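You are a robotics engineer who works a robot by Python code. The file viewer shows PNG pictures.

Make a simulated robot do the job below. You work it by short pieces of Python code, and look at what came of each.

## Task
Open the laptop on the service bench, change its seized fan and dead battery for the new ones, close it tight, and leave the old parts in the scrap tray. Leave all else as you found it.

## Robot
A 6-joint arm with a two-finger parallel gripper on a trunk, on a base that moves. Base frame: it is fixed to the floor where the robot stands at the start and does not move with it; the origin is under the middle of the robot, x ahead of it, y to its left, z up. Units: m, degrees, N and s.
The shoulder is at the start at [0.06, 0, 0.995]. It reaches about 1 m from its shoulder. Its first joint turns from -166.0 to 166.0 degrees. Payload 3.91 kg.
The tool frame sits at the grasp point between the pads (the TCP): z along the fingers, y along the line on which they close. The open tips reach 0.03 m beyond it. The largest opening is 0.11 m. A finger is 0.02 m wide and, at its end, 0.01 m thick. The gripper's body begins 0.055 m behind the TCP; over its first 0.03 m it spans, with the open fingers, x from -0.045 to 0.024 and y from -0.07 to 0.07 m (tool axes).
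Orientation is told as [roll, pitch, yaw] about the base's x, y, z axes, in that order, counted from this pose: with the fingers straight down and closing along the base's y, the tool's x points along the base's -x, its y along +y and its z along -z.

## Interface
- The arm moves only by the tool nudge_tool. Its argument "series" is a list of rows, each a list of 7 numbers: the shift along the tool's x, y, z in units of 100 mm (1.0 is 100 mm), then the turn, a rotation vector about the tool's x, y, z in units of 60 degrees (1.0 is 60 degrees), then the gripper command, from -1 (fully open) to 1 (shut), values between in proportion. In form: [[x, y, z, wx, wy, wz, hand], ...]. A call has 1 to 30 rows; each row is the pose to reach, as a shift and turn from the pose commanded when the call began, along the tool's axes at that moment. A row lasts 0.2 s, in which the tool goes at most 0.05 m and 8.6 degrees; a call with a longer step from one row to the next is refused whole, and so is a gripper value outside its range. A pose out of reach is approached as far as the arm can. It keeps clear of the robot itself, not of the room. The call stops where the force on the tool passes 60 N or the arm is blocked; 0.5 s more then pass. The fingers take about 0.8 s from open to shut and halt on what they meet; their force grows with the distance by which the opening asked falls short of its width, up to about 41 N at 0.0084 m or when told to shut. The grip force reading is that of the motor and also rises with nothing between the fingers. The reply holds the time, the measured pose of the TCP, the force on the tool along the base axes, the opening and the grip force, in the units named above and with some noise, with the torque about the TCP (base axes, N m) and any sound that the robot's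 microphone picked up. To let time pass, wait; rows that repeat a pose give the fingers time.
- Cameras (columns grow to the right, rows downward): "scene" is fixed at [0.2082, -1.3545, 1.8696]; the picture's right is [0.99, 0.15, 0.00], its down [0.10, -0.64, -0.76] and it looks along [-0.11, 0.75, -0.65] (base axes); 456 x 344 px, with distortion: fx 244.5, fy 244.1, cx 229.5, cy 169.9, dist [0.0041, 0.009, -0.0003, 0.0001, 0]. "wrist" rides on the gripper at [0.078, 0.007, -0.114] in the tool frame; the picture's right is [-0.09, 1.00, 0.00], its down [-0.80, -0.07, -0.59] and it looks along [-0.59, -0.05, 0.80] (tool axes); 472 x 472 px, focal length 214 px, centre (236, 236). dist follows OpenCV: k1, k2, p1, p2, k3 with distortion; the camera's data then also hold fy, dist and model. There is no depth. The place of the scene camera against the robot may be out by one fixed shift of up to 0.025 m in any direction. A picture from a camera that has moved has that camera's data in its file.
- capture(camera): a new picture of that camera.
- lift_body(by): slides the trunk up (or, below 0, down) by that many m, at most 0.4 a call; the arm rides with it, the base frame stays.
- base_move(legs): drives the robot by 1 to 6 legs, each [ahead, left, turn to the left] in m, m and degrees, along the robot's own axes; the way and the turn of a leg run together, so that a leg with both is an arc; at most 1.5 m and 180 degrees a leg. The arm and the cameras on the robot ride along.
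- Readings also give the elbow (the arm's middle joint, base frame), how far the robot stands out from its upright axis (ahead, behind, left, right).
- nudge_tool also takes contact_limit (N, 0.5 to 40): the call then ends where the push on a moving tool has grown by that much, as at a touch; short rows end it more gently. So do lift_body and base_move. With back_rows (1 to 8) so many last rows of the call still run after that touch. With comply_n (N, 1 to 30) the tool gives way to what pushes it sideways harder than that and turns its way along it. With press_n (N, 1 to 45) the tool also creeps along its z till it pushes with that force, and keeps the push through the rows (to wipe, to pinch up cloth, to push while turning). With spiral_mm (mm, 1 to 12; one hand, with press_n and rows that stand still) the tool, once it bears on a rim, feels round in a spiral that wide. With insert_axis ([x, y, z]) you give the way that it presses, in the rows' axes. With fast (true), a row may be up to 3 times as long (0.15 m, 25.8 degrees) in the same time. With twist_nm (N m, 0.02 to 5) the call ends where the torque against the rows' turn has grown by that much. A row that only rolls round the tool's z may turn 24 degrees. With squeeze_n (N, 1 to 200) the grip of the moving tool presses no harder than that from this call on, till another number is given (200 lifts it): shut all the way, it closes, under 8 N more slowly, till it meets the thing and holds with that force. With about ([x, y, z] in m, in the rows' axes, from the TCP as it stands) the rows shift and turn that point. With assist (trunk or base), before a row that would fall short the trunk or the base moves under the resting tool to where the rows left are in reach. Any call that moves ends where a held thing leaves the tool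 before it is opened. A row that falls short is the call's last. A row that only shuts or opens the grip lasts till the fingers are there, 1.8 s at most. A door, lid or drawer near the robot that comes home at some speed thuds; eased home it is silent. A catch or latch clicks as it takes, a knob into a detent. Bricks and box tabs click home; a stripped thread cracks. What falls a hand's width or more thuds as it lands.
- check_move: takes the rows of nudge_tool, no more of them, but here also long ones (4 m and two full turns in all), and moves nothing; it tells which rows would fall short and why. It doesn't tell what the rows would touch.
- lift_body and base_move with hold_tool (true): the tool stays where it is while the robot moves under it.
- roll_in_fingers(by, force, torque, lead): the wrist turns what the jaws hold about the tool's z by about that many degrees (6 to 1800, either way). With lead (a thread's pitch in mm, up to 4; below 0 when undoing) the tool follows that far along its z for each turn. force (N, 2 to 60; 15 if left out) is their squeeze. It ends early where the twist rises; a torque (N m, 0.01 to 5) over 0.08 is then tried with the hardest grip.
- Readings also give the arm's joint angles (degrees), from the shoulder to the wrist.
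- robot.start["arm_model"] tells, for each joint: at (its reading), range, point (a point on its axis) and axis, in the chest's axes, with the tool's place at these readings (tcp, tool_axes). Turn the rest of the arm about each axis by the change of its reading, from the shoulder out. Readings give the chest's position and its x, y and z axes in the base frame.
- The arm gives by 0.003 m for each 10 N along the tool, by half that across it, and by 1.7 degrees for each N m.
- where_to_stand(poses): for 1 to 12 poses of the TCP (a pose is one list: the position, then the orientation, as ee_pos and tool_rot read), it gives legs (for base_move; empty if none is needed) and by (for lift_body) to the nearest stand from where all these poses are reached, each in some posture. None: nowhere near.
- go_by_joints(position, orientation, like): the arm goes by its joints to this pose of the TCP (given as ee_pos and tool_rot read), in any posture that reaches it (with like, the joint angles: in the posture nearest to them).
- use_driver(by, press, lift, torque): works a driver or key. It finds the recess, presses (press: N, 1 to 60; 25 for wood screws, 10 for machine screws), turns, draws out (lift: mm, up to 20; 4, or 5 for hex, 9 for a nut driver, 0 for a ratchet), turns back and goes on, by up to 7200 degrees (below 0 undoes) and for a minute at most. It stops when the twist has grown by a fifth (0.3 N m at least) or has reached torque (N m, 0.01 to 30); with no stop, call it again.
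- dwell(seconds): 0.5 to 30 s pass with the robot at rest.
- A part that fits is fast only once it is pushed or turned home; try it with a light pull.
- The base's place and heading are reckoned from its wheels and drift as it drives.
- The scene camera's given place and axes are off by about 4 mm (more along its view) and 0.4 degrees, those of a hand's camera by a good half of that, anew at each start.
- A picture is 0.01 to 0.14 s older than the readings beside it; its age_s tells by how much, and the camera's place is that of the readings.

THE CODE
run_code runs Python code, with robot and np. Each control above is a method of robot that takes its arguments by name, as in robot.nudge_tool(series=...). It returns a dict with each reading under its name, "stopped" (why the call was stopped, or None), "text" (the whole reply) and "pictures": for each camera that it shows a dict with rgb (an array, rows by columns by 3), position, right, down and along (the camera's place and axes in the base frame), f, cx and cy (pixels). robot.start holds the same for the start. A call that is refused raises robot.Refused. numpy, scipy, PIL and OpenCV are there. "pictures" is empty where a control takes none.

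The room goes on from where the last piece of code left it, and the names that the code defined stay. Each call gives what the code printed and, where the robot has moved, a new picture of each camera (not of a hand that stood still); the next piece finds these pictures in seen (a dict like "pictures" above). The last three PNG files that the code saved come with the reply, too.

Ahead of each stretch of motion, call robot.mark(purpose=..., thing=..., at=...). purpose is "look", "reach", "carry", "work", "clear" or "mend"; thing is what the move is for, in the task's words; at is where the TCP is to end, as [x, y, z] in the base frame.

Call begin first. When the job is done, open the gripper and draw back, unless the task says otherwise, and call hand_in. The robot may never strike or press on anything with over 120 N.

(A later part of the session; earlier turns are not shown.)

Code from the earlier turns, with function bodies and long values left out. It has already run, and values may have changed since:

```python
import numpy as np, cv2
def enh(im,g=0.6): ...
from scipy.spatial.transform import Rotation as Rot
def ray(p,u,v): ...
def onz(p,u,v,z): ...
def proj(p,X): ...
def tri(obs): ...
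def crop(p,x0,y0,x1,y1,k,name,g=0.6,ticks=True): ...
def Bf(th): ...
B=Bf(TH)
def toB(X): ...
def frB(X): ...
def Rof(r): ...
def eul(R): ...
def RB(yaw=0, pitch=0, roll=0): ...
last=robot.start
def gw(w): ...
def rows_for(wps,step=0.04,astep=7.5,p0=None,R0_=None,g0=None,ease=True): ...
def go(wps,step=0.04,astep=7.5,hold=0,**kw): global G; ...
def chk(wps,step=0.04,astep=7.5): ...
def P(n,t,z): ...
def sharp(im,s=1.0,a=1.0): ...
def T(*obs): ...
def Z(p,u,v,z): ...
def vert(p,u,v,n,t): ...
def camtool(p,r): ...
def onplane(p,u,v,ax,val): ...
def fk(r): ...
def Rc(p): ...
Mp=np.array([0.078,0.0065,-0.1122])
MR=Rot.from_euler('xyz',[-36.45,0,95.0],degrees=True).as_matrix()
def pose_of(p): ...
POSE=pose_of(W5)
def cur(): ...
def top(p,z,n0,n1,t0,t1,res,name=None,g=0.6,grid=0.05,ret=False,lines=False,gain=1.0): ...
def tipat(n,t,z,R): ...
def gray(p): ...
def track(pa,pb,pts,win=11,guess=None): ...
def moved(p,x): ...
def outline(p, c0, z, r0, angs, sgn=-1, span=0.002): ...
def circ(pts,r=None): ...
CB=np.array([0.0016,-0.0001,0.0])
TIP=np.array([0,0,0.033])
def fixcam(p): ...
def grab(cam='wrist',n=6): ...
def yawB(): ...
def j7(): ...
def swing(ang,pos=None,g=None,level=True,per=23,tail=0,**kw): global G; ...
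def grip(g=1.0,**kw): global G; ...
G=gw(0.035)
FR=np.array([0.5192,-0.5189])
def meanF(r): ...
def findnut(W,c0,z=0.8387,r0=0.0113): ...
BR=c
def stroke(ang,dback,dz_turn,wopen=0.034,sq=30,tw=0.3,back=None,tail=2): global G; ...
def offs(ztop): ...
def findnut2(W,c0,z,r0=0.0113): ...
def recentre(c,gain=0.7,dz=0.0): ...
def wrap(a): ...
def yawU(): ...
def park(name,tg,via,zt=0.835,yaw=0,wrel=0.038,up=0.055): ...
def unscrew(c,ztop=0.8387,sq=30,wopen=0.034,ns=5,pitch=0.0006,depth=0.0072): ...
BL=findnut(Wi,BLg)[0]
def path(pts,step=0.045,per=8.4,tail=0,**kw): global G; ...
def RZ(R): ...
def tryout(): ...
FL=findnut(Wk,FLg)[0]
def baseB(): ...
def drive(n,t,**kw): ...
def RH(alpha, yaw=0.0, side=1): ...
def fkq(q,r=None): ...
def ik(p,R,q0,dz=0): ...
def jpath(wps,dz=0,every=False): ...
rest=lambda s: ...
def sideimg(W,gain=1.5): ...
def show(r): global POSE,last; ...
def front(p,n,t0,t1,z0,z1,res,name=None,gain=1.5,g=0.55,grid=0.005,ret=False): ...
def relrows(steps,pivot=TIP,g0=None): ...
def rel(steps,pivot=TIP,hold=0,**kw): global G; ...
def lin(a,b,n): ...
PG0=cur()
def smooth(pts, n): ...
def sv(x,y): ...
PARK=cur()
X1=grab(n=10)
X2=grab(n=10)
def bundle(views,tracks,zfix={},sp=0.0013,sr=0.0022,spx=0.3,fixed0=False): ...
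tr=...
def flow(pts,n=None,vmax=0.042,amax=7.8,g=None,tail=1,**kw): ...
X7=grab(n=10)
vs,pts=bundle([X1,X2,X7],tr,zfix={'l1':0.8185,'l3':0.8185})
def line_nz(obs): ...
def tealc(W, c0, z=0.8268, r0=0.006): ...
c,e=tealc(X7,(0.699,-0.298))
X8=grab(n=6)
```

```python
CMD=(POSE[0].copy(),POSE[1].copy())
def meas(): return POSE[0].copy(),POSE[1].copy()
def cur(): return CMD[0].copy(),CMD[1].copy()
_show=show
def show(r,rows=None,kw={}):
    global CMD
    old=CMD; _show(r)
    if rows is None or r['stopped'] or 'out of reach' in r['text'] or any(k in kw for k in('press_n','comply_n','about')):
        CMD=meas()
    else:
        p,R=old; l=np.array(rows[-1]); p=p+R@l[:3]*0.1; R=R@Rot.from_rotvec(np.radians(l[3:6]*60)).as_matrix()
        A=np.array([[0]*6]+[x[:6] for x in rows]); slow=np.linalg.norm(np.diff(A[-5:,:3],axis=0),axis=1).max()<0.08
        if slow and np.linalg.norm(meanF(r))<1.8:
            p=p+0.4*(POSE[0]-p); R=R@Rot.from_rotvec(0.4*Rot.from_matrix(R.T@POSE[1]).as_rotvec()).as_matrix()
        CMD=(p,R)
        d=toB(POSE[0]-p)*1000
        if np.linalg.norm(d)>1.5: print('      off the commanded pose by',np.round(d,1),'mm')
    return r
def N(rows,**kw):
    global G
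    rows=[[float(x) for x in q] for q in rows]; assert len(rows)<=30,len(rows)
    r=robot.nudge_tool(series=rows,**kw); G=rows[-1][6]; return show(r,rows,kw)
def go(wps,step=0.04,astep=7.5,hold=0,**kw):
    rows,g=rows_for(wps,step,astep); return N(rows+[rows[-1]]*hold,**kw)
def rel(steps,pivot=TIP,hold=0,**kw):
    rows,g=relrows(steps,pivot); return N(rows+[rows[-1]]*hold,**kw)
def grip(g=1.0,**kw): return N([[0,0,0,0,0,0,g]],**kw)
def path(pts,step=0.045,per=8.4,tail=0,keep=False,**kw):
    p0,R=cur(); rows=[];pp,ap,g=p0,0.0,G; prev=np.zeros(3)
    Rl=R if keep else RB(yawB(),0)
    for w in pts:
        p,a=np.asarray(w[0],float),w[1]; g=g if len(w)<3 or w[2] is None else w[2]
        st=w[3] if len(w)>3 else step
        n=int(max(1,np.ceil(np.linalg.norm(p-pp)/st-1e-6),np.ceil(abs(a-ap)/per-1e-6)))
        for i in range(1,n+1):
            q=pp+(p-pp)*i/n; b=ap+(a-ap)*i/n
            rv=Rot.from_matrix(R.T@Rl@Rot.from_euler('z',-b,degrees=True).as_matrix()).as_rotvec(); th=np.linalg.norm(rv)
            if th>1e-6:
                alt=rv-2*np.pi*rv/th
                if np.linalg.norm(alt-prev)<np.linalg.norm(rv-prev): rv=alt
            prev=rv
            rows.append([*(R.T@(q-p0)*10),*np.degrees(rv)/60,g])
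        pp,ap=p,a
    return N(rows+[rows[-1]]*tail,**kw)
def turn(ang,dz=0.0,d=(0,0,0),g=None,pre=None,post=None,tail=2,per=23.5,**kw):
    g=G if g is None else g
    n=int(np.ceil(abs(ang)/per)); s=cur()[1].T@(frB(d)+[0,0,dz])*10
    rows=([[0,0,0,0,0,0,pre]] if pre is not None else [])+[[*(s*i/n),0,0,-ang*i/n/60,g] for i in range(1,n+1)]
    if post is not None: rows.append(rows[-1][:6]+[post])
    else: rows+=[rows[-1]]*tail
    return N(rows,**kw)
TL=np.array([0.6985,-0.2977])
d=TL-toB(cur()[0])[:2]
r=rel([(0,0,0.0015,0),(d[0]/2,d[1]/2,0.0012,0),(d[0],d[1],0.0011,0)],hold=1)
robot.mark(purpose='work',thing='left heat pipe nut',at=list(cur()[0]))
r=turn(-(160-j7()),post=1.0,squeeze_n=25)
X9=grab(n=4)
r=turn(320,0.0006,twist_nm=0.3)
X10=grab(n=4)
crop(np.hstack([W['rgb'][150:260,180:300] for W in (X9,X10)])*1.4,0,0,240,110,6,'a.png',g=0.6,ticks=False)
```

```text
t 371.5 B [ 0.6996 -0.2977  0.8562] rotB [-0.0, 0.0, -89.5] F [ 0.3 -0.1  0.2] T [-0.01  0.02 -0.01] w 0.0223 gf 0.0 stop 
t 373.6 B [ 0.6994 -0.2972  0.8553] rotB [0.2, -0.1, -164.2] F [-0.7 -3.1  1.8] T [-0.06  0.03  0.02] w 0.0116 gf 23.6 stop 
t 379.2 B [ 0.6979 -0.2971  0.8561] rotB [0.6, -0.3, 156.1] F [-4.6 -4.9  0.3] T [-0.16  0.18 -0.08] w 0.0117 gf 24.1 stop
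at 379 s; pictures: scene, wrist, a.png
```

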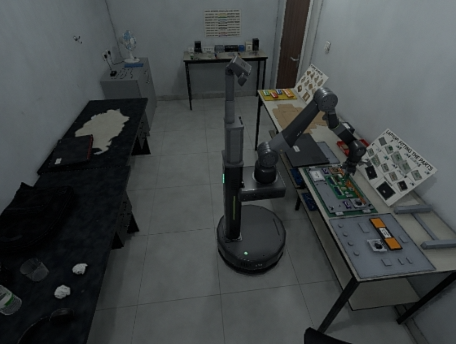

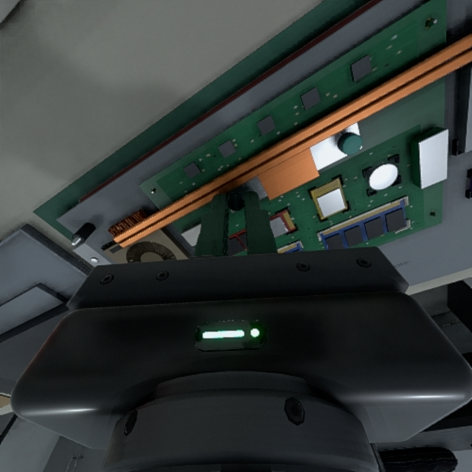

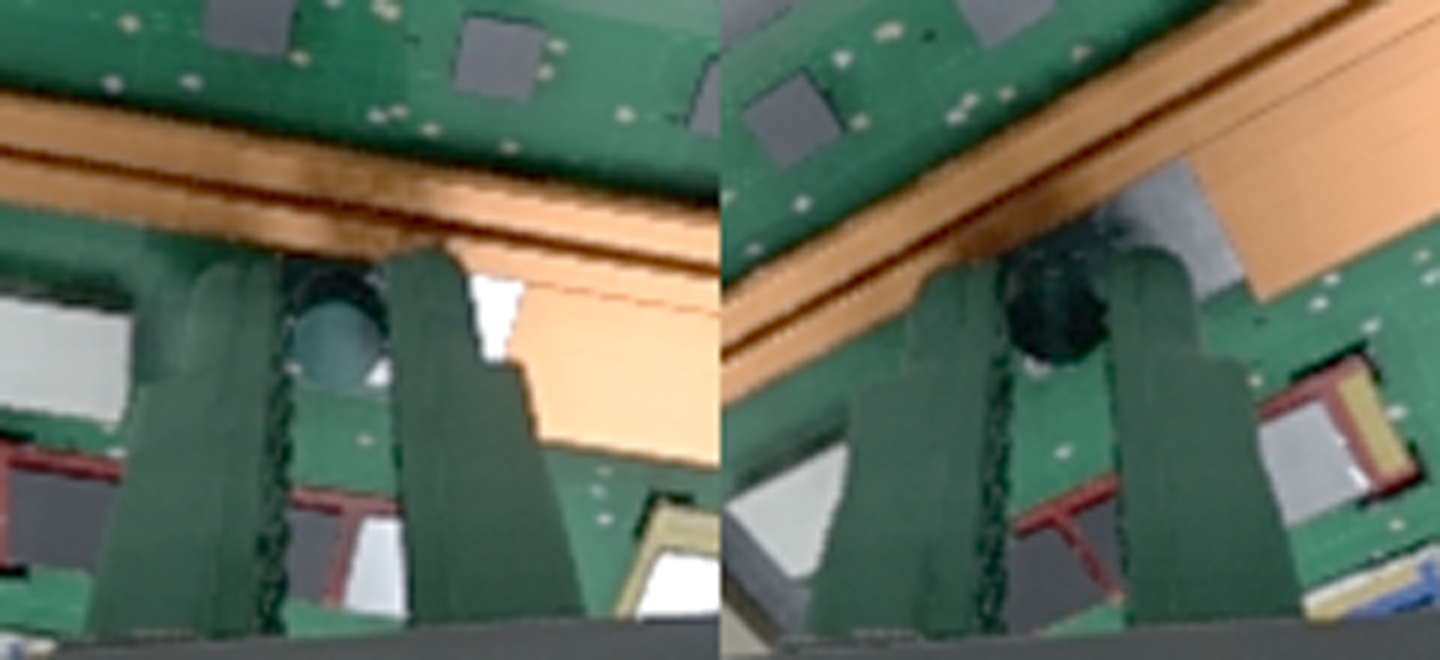

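```python
print(np.round(toB(cur()[0]),4))
r=turn(-320,0.0003,g=gw(0.022),pre=gw(0.022),tail=2)
X11=grab(n=6); c,e=tealc(X11,TL,0.8272); print(c,e,c-toB(meas()[0])[:2])
crop(X11['rgb']*1.4,180,160,300,260,10,'a.png',g=0.6)
```

```text
[ 0.6989 -0.2977  0.8561]
t 384.1 B [ 0.6996 -0.2967  0.8562] rotB [0.0, -0.0, -164.2] F [0.2 0.2 0.4] T [0.03 0.02 0.01] w 0.0218 gf 0.1 stop 
[ 0.6995792  -0.29778979] 0.0004619224806513037 [-2.68992079e-05 -1.07067138e-03]
at 384 s; pictures: scene, wrist, a.png
```

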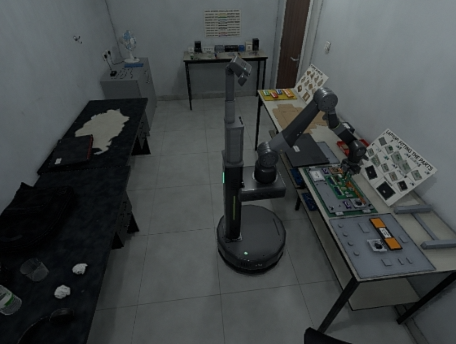

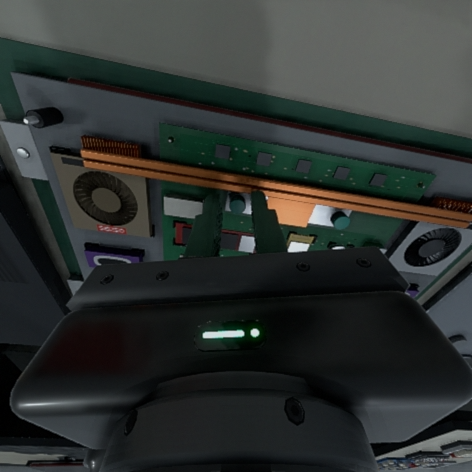

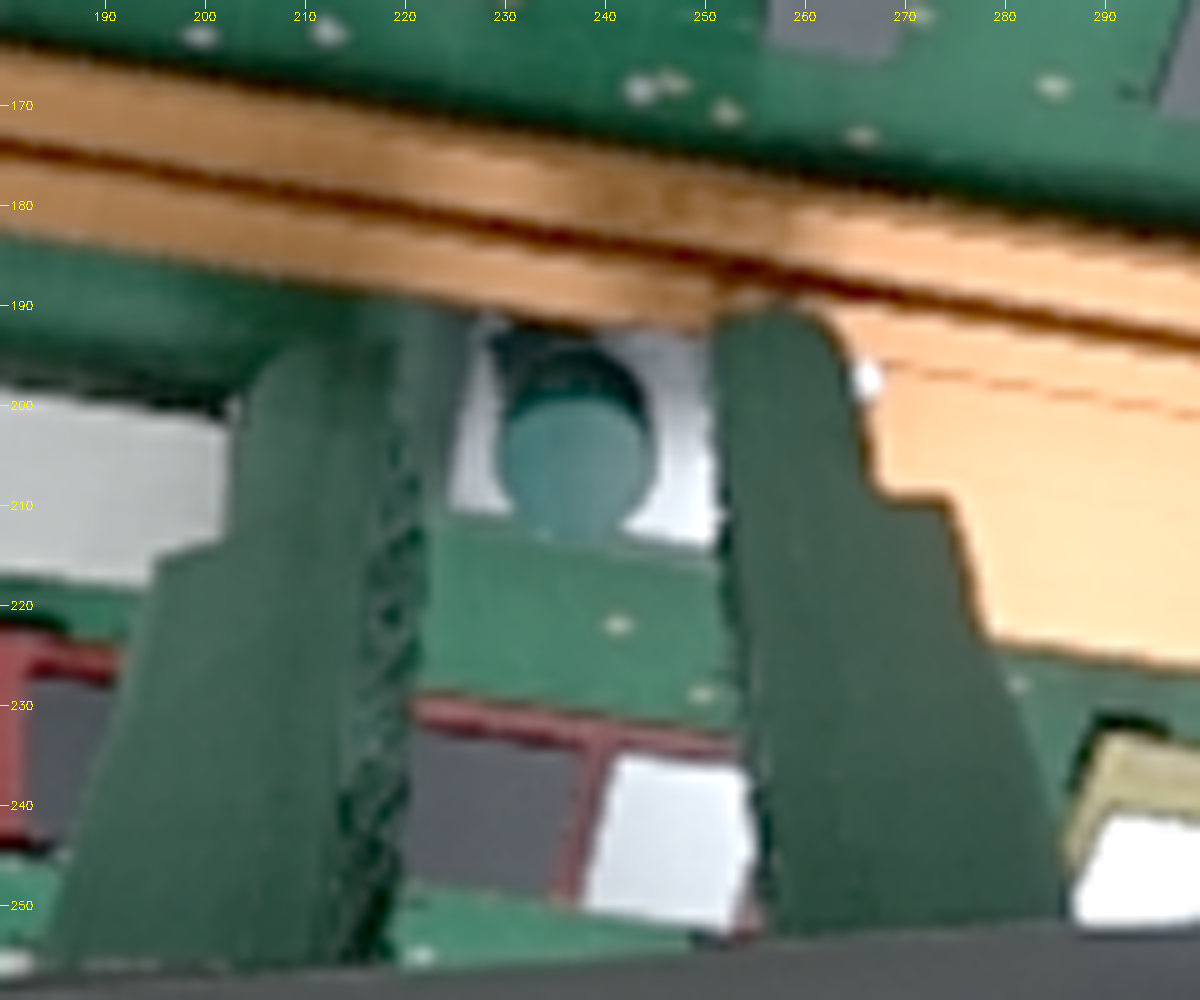

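```python
r=rel([(-0.0007,-0.0009,0,0),(-0.0007,-0.0009,0,0,1.0)],squeeze_n=30)
Xa=grab(n=4)
r=turn(45,0.0,per=15,tail=3,twist_nm=0.25)
Xb=grab(n=4)
print(robot.dwell(seconds=0.5)['ft_torque'])
crop(np.hstack([W['rgb'][170:240,200:280] for W in (Xa,Xb)])*1.6,0,0,160,70,9,'a.png',g=0.6,ticks=False)
```

```text
t 385.5 B [ 0.6995 -0.2991  0.8562] rotB [0.1, 0.1, -164.2] F [ 0.4 -0.4  0. ] T [ 0.01 -0.01 -0.01] w 0.0117 gf 23.1 stop 
t 387.2 B [ 0.6995 -0.2984  0.8561] rotB [-0.1, -0.0, -119.3] F [-2.5  0.7  2.5] T [-0.01  0.1  -0.04] w 0.0117 gf 23.8 stop 
[-0.01, 0.05, -0.04]
at 388 s; pictures: scene, wrist, a.png
```

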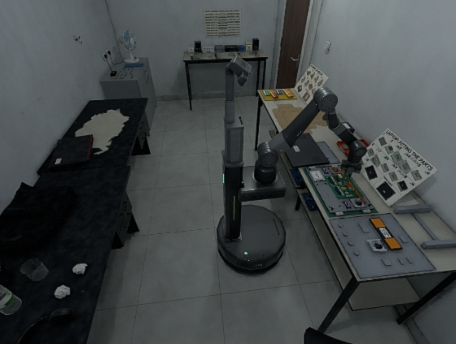

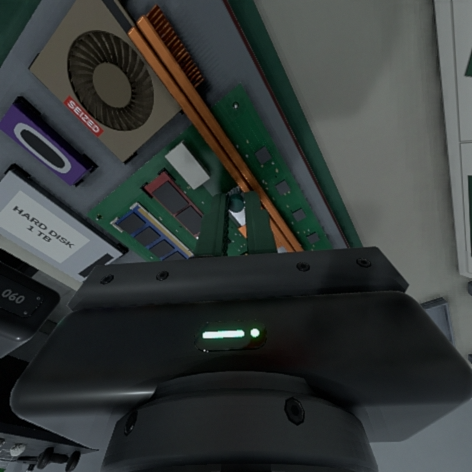

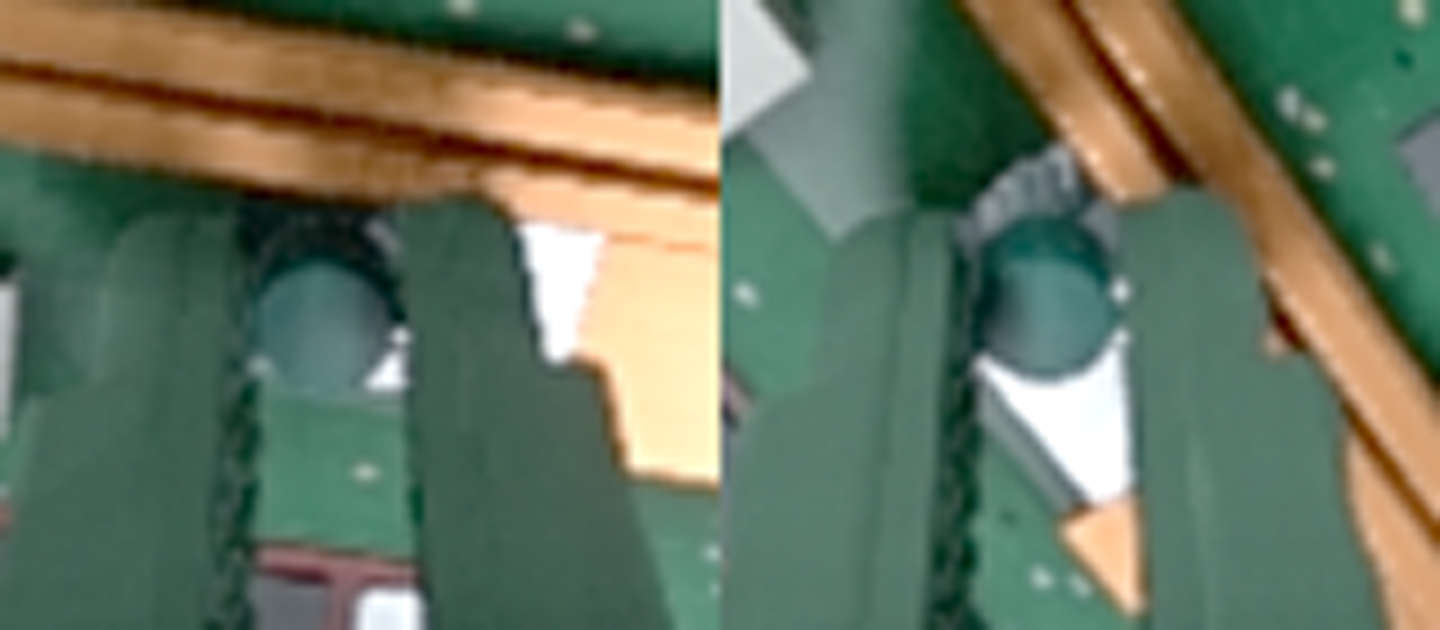

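```python
r=grip(1.0,squeeze_n=200)
z0=toB(meas()[0])[2]
r=rel(lin((0,0,0,0),(0,0,0.012,0),8),contact_limit=14)
Xc=grab(n=4)
crop(np.hstack([W['rgb'][170:240,200:280] for W in (Xb,Xc)])*1.6,0,0,160,70,9,'a.png',g=0.6,ticks=False)
```

```text
t 388.4 B [ 0.6996 -0.2989  0.8564] rotB [0.3, 0.1, -119.3] F [-1.3  0.5  1.9] T [ 0.01 -0.03 -0.06] w 0.0116 gf 40.8 stop 
t 390.3 B [ 0.7001 -0.2967  0.8669] rotB [0.4, 0.1, -119.4] F [ 0.2 -0.2 -0.1] T [-0.02  0.01 -0.02] w 0.0116 gf 40.7 stop 
    ['heard: pop']
      off the commanded pose by [ 0.7  1.2 -0.8] mm
at 390 s; pictures: scene, wrist, a.png
```

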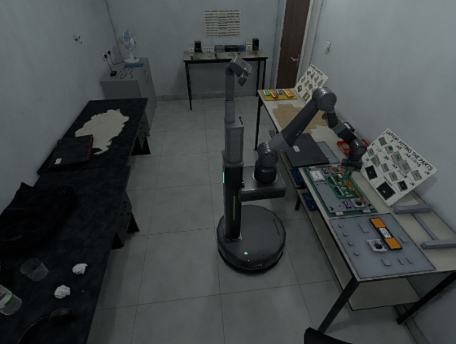

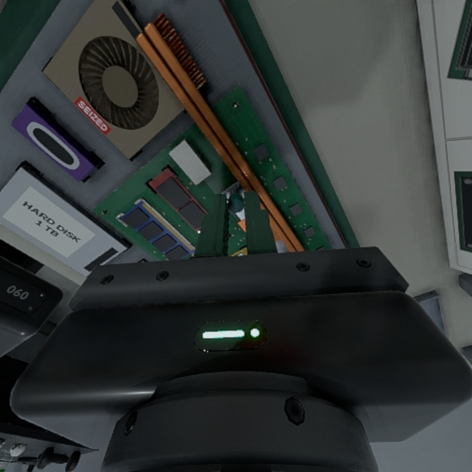

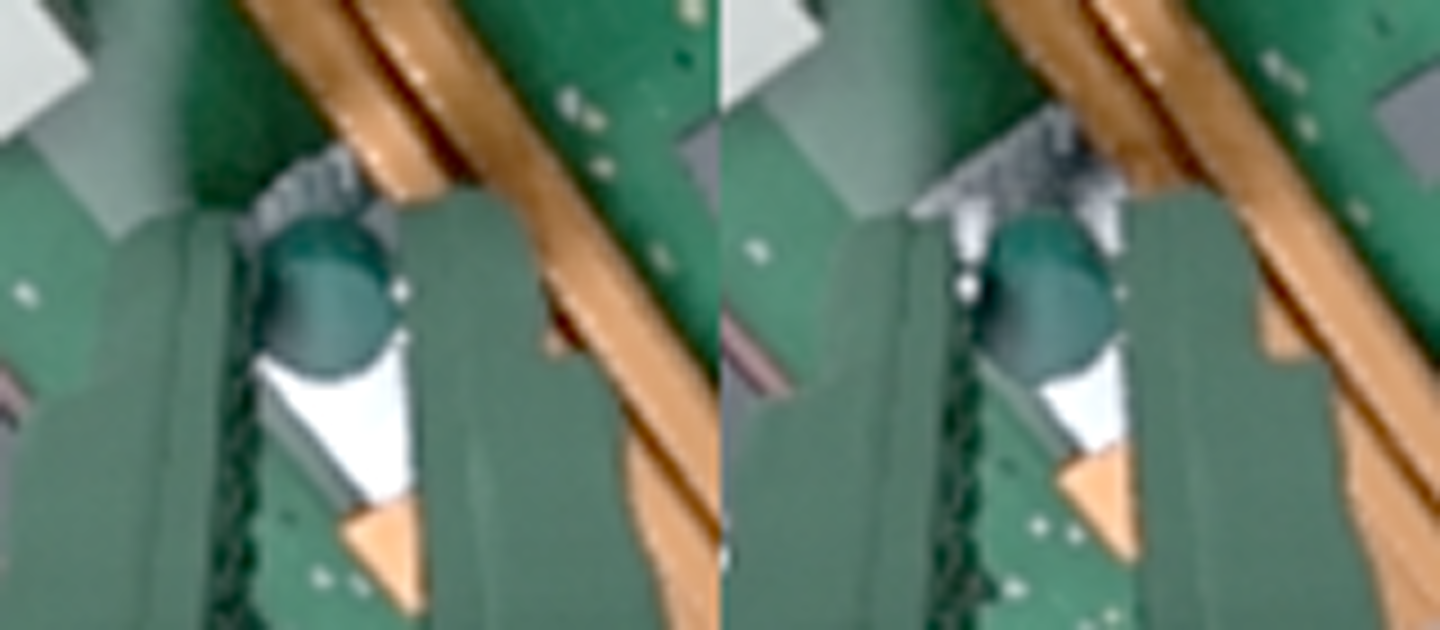

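```python
robot.mark(purpose='carry',thing='left heat pipe pin',at=list(P(0.725,-0.045,0.84)))
r=rel(lin((0,0,0,0),(0,0,0.03,0),3),hold=1,contact_limit=5)
Xd=grab(n=10)
crop(Xd['rgb']*1.6,195,150,285,230,12,'a.png',g=0.6)
crop(grab('scene',12),325,165,370,200,20,'b.png')
```

```text
t 392.1 B [ 0.7001 -0.2979  0.8976] rotB [0.3, 0.1, -119.4] F [-0.1  0.3 -0.9] T [0.01 0.02 0.01] w 0.0116 gf 40.8 stop
at 392 s; pictures: scene, wrist, a.png, b.png
```

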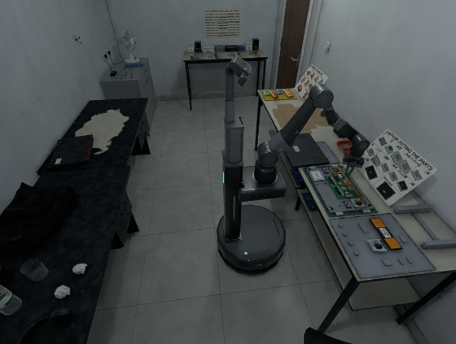

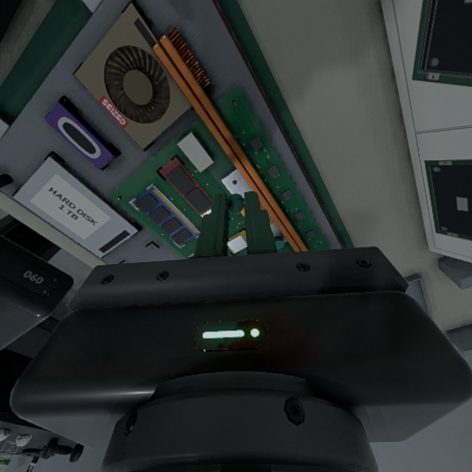

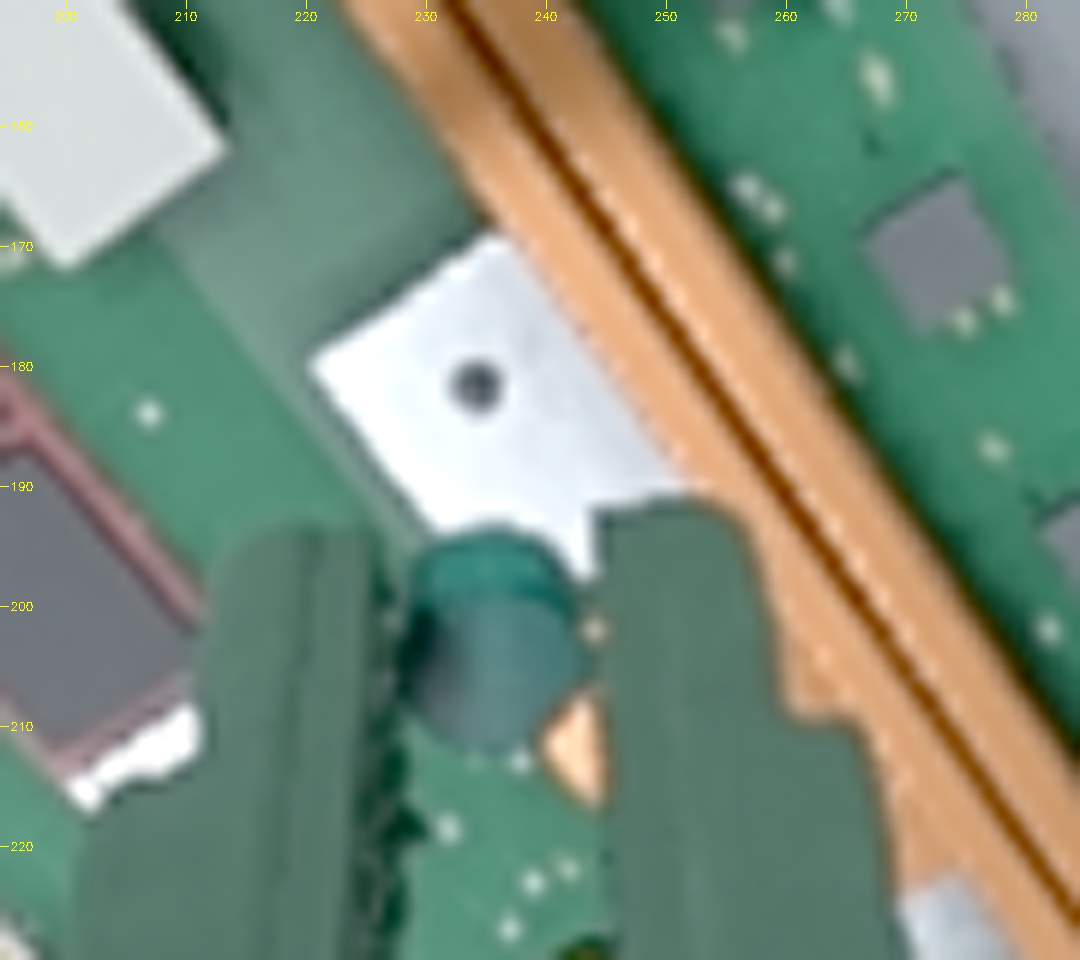

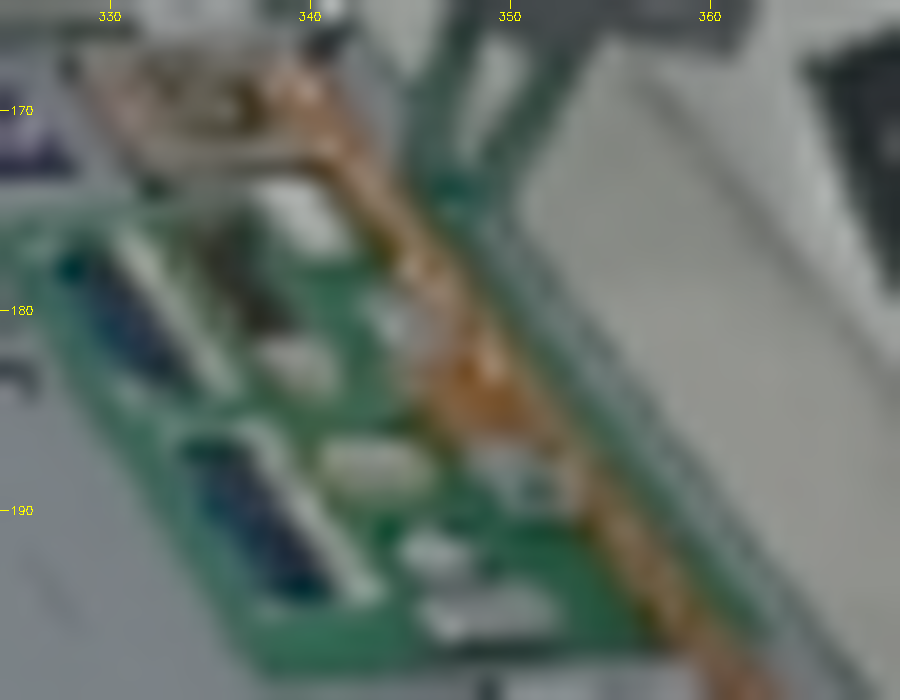

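```python
top(X1,0.8275,0.50,0.72,-0.16,-0.02,0.0002,'a.png',grid=0.01,gain=2.5)
print(toB(PARK[0]),toB(PG0[0]))
```

```text
[0.40809189 0.07506196 0.8056829 ] [ 0.49358604 -0.33847049  0.85498079]
at 392 s; pictures: a.png
```

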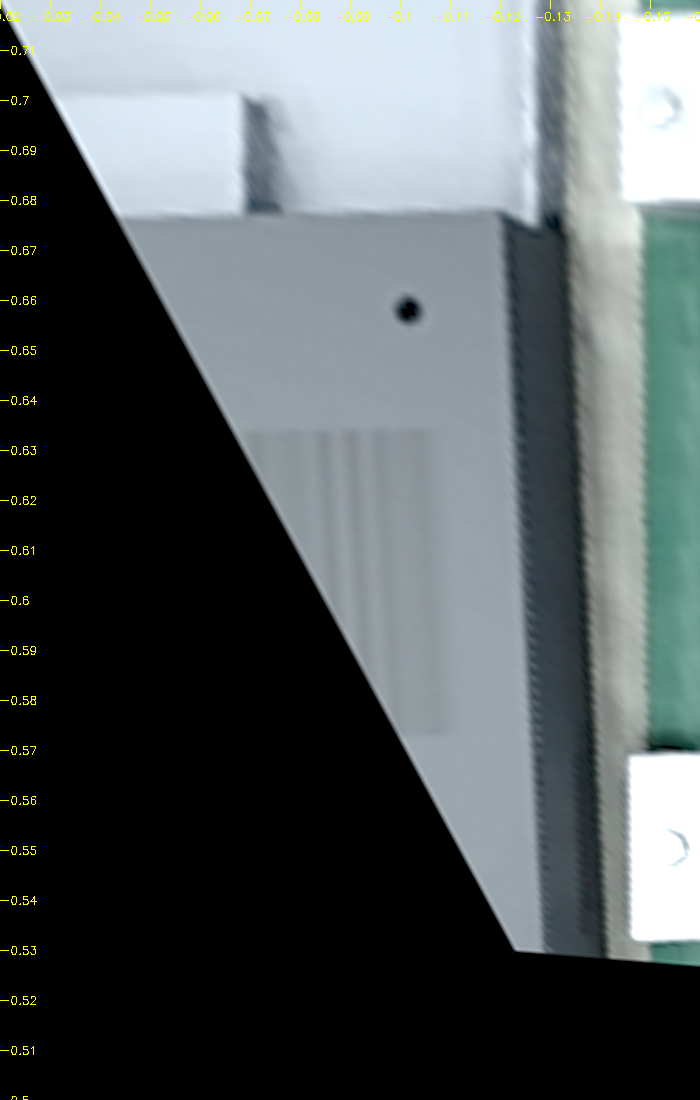

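```python
def darkspot(W,c0,z,rad=0.005,res=0.0001,sgn=-1,ch=None):
    c=np.array(c0,float)
    for it in range(3):
        k=np.arange(-rad,rad+1e-9,res); N_,T_=np.meshgrid(c[0]+k,c[1]+k,indexing='ij')
        X=np.stack([N_,T_,np.full_like(N_,z)],-1)@B.T; uv=(proj(W,X)-.5).astype(np.float32)
        g=cv2.remap(gray(W) if ch is None else ch,uv[...,0],uv[...,1],cv2.INTER_CUBIC)*sgn
        m=(N_-c[0])**2+(T_-c[1])**2<rad**2
        bg=np.median(g[m]); w=np.clip(g-(bg+0.4*(g[m].max()-bg)),0,None)*m
        c=np.array([(w*N_).sum(),(w*T_).sum()])/w.sum()
    return c,2*np.sqrt((w>0).sum()/np.pi)*res
print(darkspot(Xd,(0.699,-0.298),0.8175,0.004))
H1=(0.657,-0.102)
robot.mark(purpose='carry',thing='left heat pipe pin',at=list(P(*H1,0.866)))
r=flow([((0.665,-0.13,0.905),-95),((*H1,0.90),-90)],tail=2)
Xe=grab(n=8)
crop(Xe['rgb']*2,195,150,285,230,10,'a.png',g=0.6)
print(darkspot(Xe,H1,0.8273), toB(meas()[0]),toB(cur()[0]))
```

```text
(array([ 0.6983063 , -0.29925837]), np.float64(0.004066863863729614))
t 393.8 B [ 0.656  -0.1004  0.8974] rotB [0.2, -0.1, -90.1] F [-0.1  0.7  0.4] T [-0.01  0.   -0.01] w 0.0116 gf 41.1 stop 
      off the commanded pose by [-1.   1.6 -2.6] mm
(array([ 0.65476439, -0.09782223]), np.float64(0.00553251106238689)) [ 0.65603488 -0.10038143  0.89740173] [ 0.657 -0.102  0.9  ]
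at 394 s; pictures: scene, wrist, a.png
```

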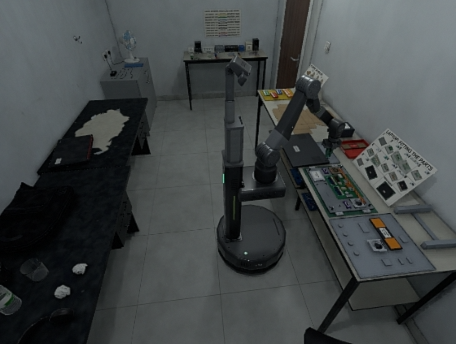

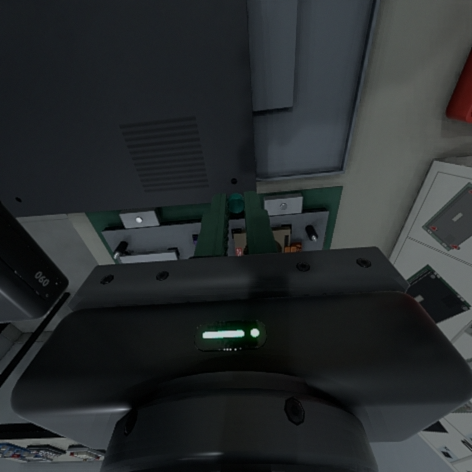

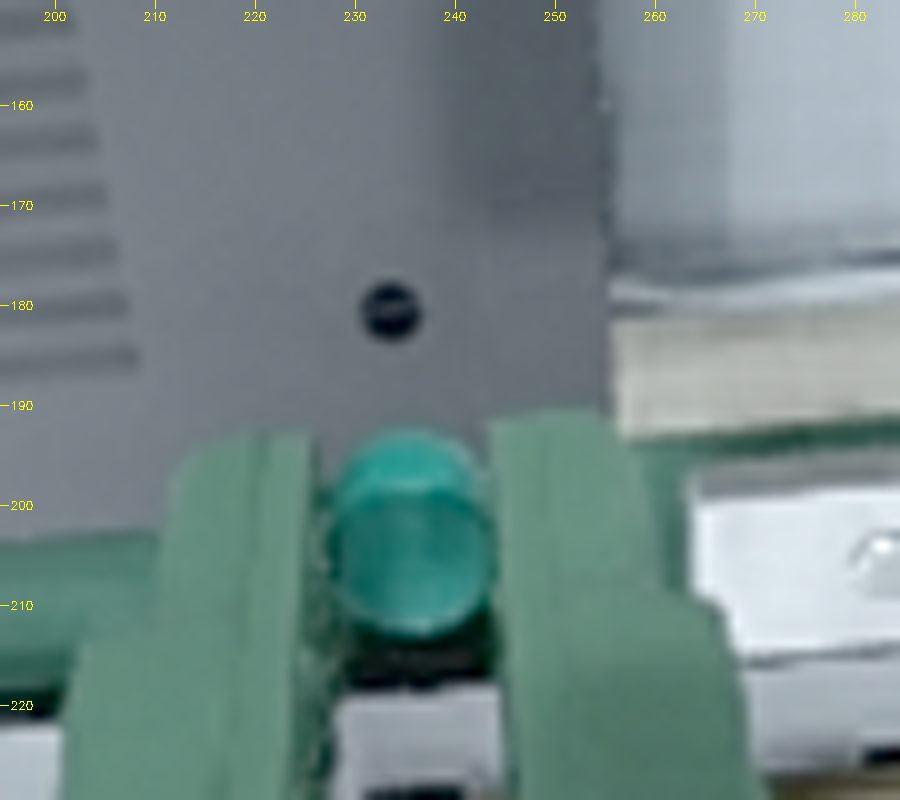

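```python
for z in (0.823,0.825,0.827,0.829):
    a=darkspot(Xe,Z(Xe,233.6,180.7,z)[:2],z)[0]; zf=z-0.0115; b=darkspot(Xe,Z(Xe,18,199.5,zf)[:2],zf)[0]
    print(z,np.round(a,4),np.round(b,4),round(np.hypot(np.linalg.norm(a-b),0.0115),4))
print(FR,BR,BL,FL,np.linalg.norm(FR-BR),np.linalg.norm(FL-BL))
Ct=dict(position=Mp-CB,right=MR[:,0],down=MR[:,1],along=MR[:,2],f=213.9,cx=236.,cy=236.)
print(onplane(Ct,235.6,205.7,2,0.0295))
```

```text
0.823 [ 0.6546 -0.0996] [ 0.4333 -0.1038] 0.2216
0.825 [ 0.6547 -0.0988] [ 0.4356 -0.103 ] 0.2194
0.827 [ 0.6548 -0.0979] [ 0.4379 -0.1022] 0.2172
0.829 [ 0.6548 -0.0971] [ 0.4403 -0.1014] 0.2149
[ 0.5192 -0.5189] [ 0.73758771 -0.51815358] [ 0.73377136 -0.17446108] [ 0.51665217 -0.17573302] 0.21838898992149589 0.21712291634274747
[-3.10384501e-04 -3.63308059e-05  2.95000000e-02]
at 394 s; pictures: none, as the robot has not moved
```

```python
r=path([(P(0.6548,-0.0978,0.884),0,None,0.004)],tail=1)
Xf=grab(n=6); h,dia=darkspot(Xf,(0.6548,-0.098),0.8265,0.004); m=toB(meas()[0]); print(h,dia,h-m[:2])
crop(Xf['rgb']*2,205,160,275,220,10,'a.png',g=0.6)
d=h-m[:2]+[0,0.0003]
if np.linalg.norm(d)<0.003:
    r=rel(lin((0,0,0,0),(d[0],d[1],-0.006,0),2)+lin((d[0],d[1],-0.006,0),(d[0],d[1],-0.024,0),8),contact_limit=2.5)
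    Xg=grab(n=6); crop(Xg['rgb']*2,205,170,275,230,10,'b.png',g=0.6)
```

```text
t 395.2 B [ 0.6537 -0.0971  0.8839] rotB [0.1, -0.0, -90.1] F [-0.1 -0.2  0.6] T [-0.01  0.    0.03] w 0.0116 gf 40.5 stop 
[ 0.65579499 -0.09807077] 0.004761973991081142 [ 0.00211953 -0.00101024]
t 397.6 B [ 0.6554 -0.0974  0.8659] rotB [-0.0, -0.1, -89.8] F [-0.5 -0.7 -0.1] T [-0.02  0.02  0.  ] w 0.0116 gf 41.1 stop stopped in row 9: the force on the tool changed by as much a
at 398 s; pictures: scene, wrist, a.png, b.png
```

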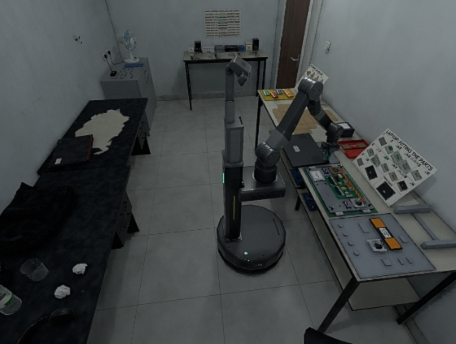

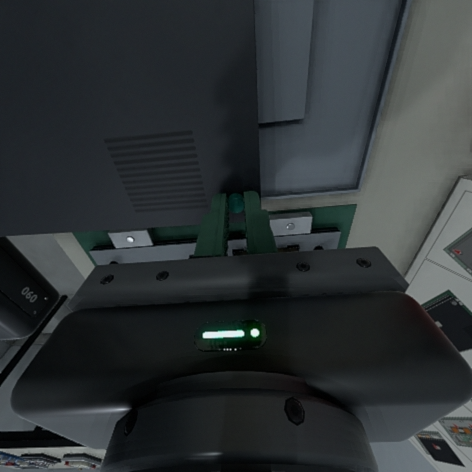

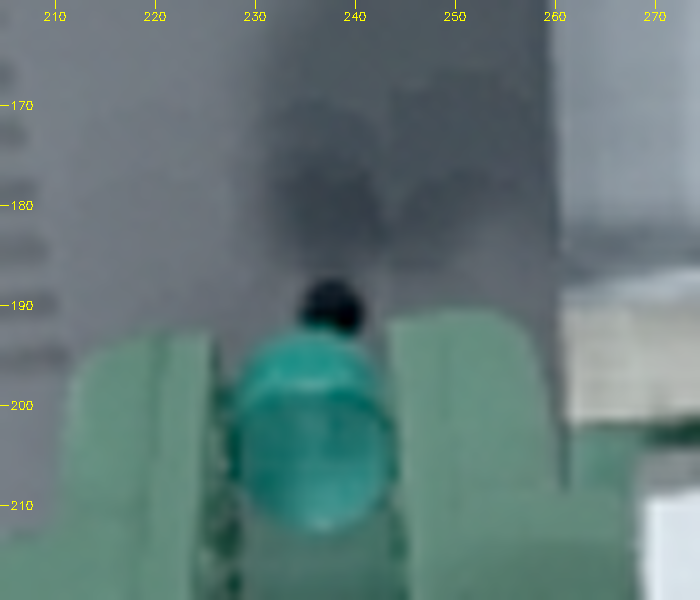

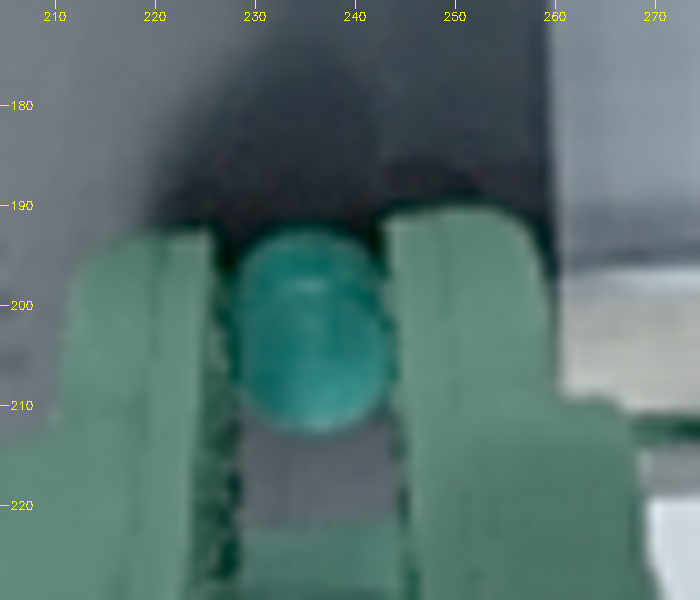

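```python
PIN={'L':toB(meas()[0])}
robot.mark(purpose='clear',thing='left heat pipe pin',at=list(cur()[0]+[0,0,0.03]))
r=rel([(0,0,0,0,gw(0.022)),(0,0,0.012,0),(0,0,0.028,0)])
Xh=grab(n=6); crop(Xh['rgb']*2,205,160,275,220,10,'a.png',g=0.6)
TR=(0.7001,-0.3835)
robot.mark(purpose='reach',thing='right heat pipe pin',at=list(P(*TR,0.8555)))
r=flow([((0.695,-0.35,0.895),-89.2),((*TR,0.878),-89.2)],tail=1)
r=path([(P(*TR,0.868),0,None,0.005)])
Xi=grab(n=6); crop(Xi['rgb']*1.5,195,165,285,235,10,'b.png',g=0.6)
c,e=tealc(Xi,TR); print(c,e,c-toB(meas()[0])[:2])
```

```text
t 399.6 B [ 0.6556 -0.0993  0.8933] rotB [-0.0, -0.1, -89.9] F [0.1 1.5 0.1] T [-0.04  0.    0.03] w 0.0215 gf 0.1 stop 
      off the commanded pose by [ 0.1 -2.  -0.6] mm
t 402.7 B [ 0.7012 -0.3836  0.8753] rotB [-0.1, 0.1, -89.4] F [ 0.1 -0.5 -0.8] T [ 0.   -0.02 -0.06] w 0.0215 gf 0.0 stop 
      off the commanded pose by [ 1.1 -0.1 -2.7] mm
t 403.5 B [ 0.7024 -0.3848  0.8671] rotB [-0.2, 0.1, -89.2] F [-0.1  0.   1. ] T [-0.02 -0.   -0.02] w 0.0215 gf 0.0 stop 
      off the commanded pose by [ 1.4 -0.8 -0.5] mm
[ 0.70175248 -0.38589503] 0.00029037370753723504 [-0.00062914 -0.00105933]
at 404 s; pictures: scene, wrist, a.png, b.png
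```

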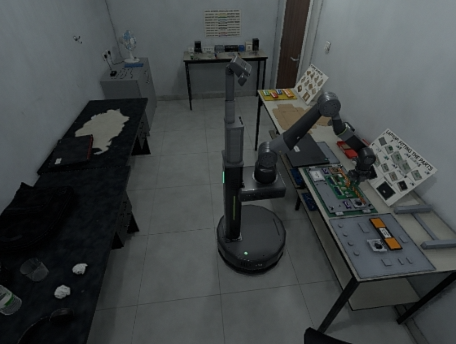

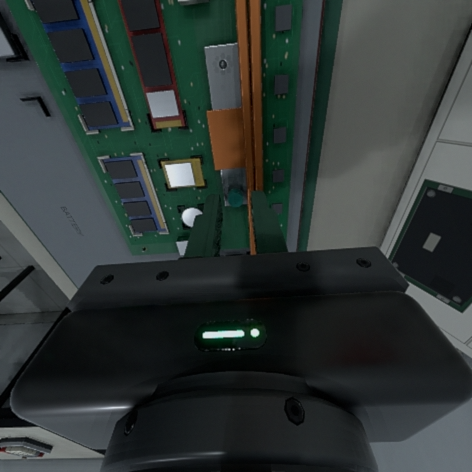

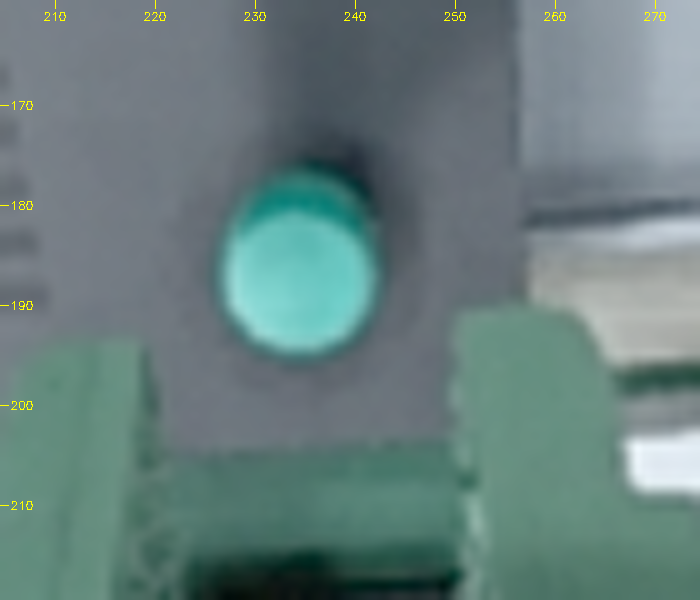

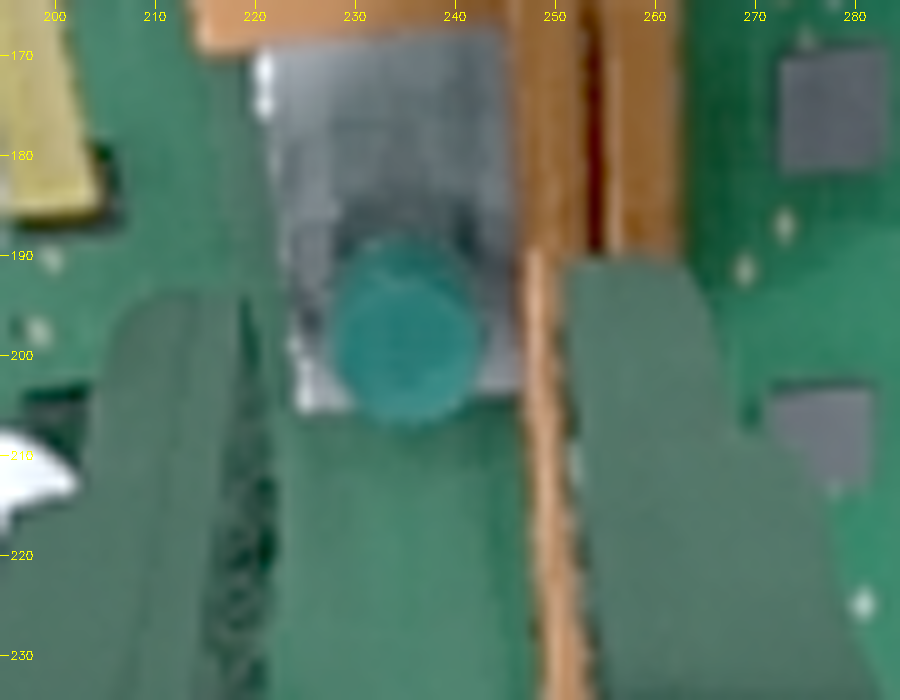

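```python
d=c-toB(meas()[0])[:2]
r=rel(lin((0,0,0,0),(d[0],d[1],-0.006,0),2)+lin((d[0],d[1],-0.006,0),(d[0],d[1],-0.0118,0),2),contact_limit=3)
if r['stopped']: r=rel([(0,0,0.0012,0)])
r=grip(1.0,squeeze_n=200)
Xj=grab(n=4); PINR_seat=toB(meas()[0])
robot.mark(purpose='work',thing='right heat pipe pin',at=list(cur()[0]+[0,0,0.035]))
r=rel(lin((0,0,0,0),(0,0,0.012,0),5)+lin((0,0,0.012,0),(0,0,0.04,0),3),contact_limit=16)
Xk=grab(n=6)
crop(np.hstack([W['rgb'][160:230,200:280] for W in (Xj,Xk)])*1.6,0,0,160,70,9,'a.png',g=0.6,ticks=False)
crop(Xi['rgb']*1.6,200,40,250,90,16,'b.png',g=0.6)
```

```text
t 404.8 B [ 0.7004 -0.3848  0.8542] rotB [-0.2, 0.1, -89.3] F [-0.2  0.3  0.2] T [-0.02 -0.   -0.01] w 0.0215 gf 0.1 stop 
t 405.8 B [ 0.6999 -0.3852  0.8544] rotB [-0.2, 0.1, -89.3] F [-1.4 -0.5  0.1] T [-0.06  0.06  0.01] w 0.0118 gf 40.8 stop 
t 408.5 B [ 0.7005 -0.3844  0.8961] rotB [0.1, 0.1, -89.3] F [-0.3 -0.4  0.5] T [-0.03  0.02  0.  ] w 0.0118 gf 40.9 stop 
    ['heard: pop']
at 408 s; pictures: scene, wrist, a.png, b.png
```

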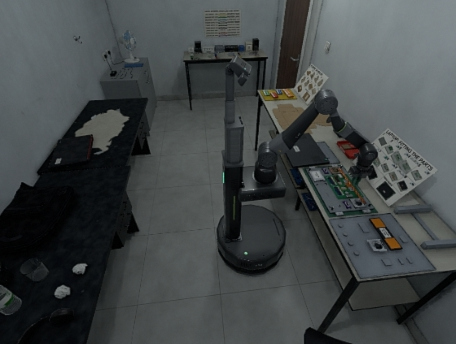

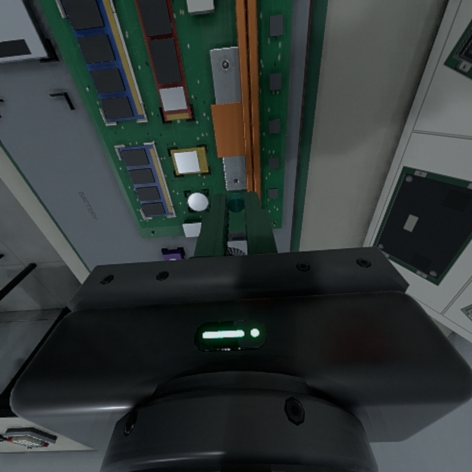

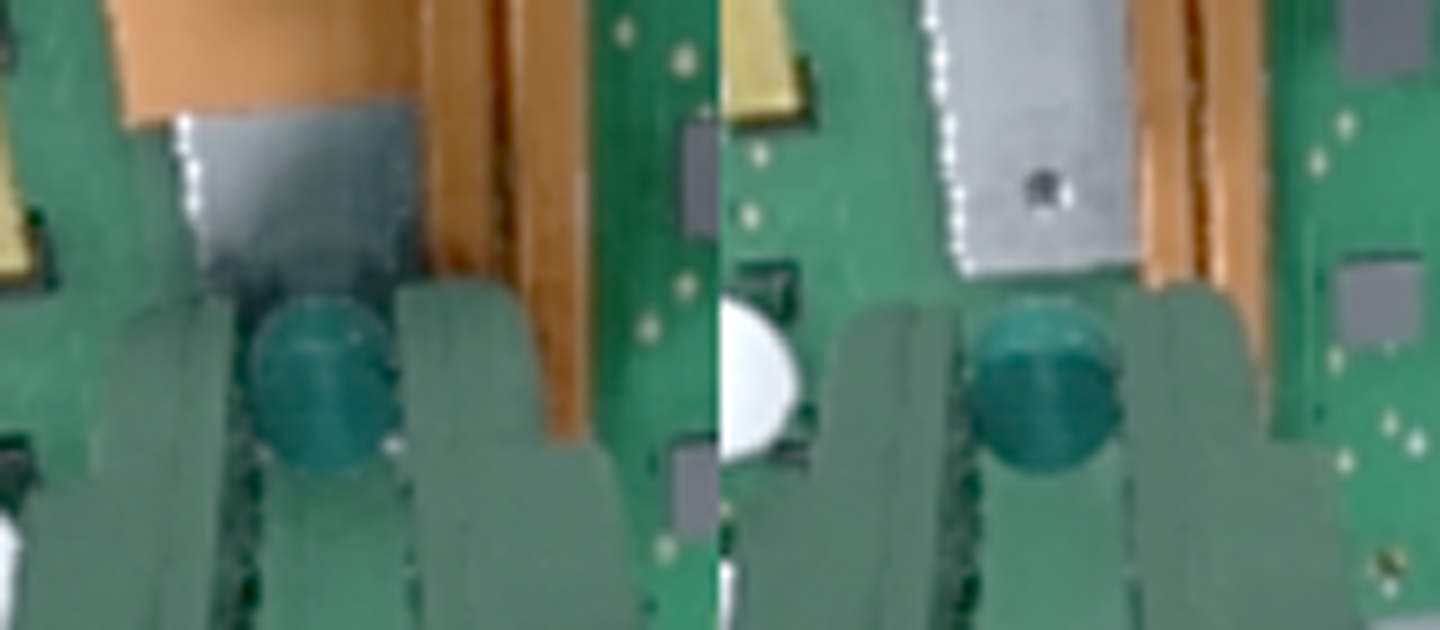

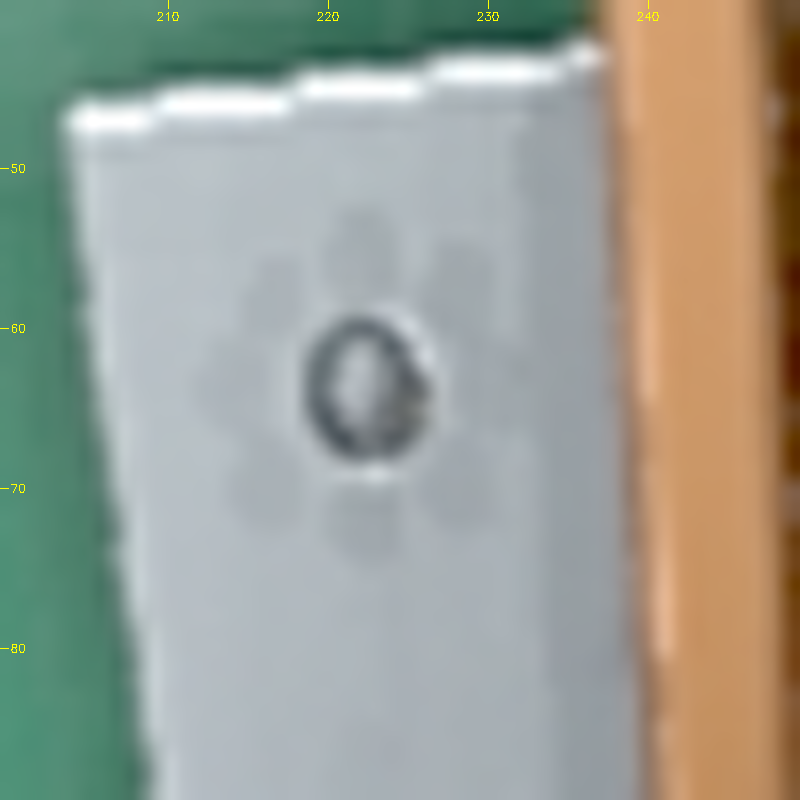

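```python
import inspect
print(meas() if False else '')
W=grab('wrist',4)
S=grab('scene',4)
from PIL import Image
print(W.keys())
Image.fromarray(np.clip(W['rgb'],0,255).astype(np.uint8)).resize((944,944),Image.LANCZOS).save('w.png')
Image.fromarray(np.clip(S['rgb'],0,255).astype(np.uint8)).resize((1368,1032),Image.LANCZOS).save('s.png')
print(cur())
print(baseB(), yawB())
```

```text

dict_keys(['position', 'right', 'down', 'along', 'f', 'cx', 'cy', 'age_s', 'rgb', 'fixed'])
(array([ 0.77841228, -0.18054627,  0.89489604]), array([[-2.84050698e-01,  9.58804410e-01, -3.05037904e-03],
       [ 9.58808476e-01,  2.84053102e-01,  3.77195373e-04],
       [ 1.22812622e-03, -2.81758667e-03, -9.99995276e-01]]))
(array([ 0.14619522, -0.19781003]), np.float64(2.1499999999999986)) -89.2478745994145
at 408 s; pictures: w.png, s.png
```

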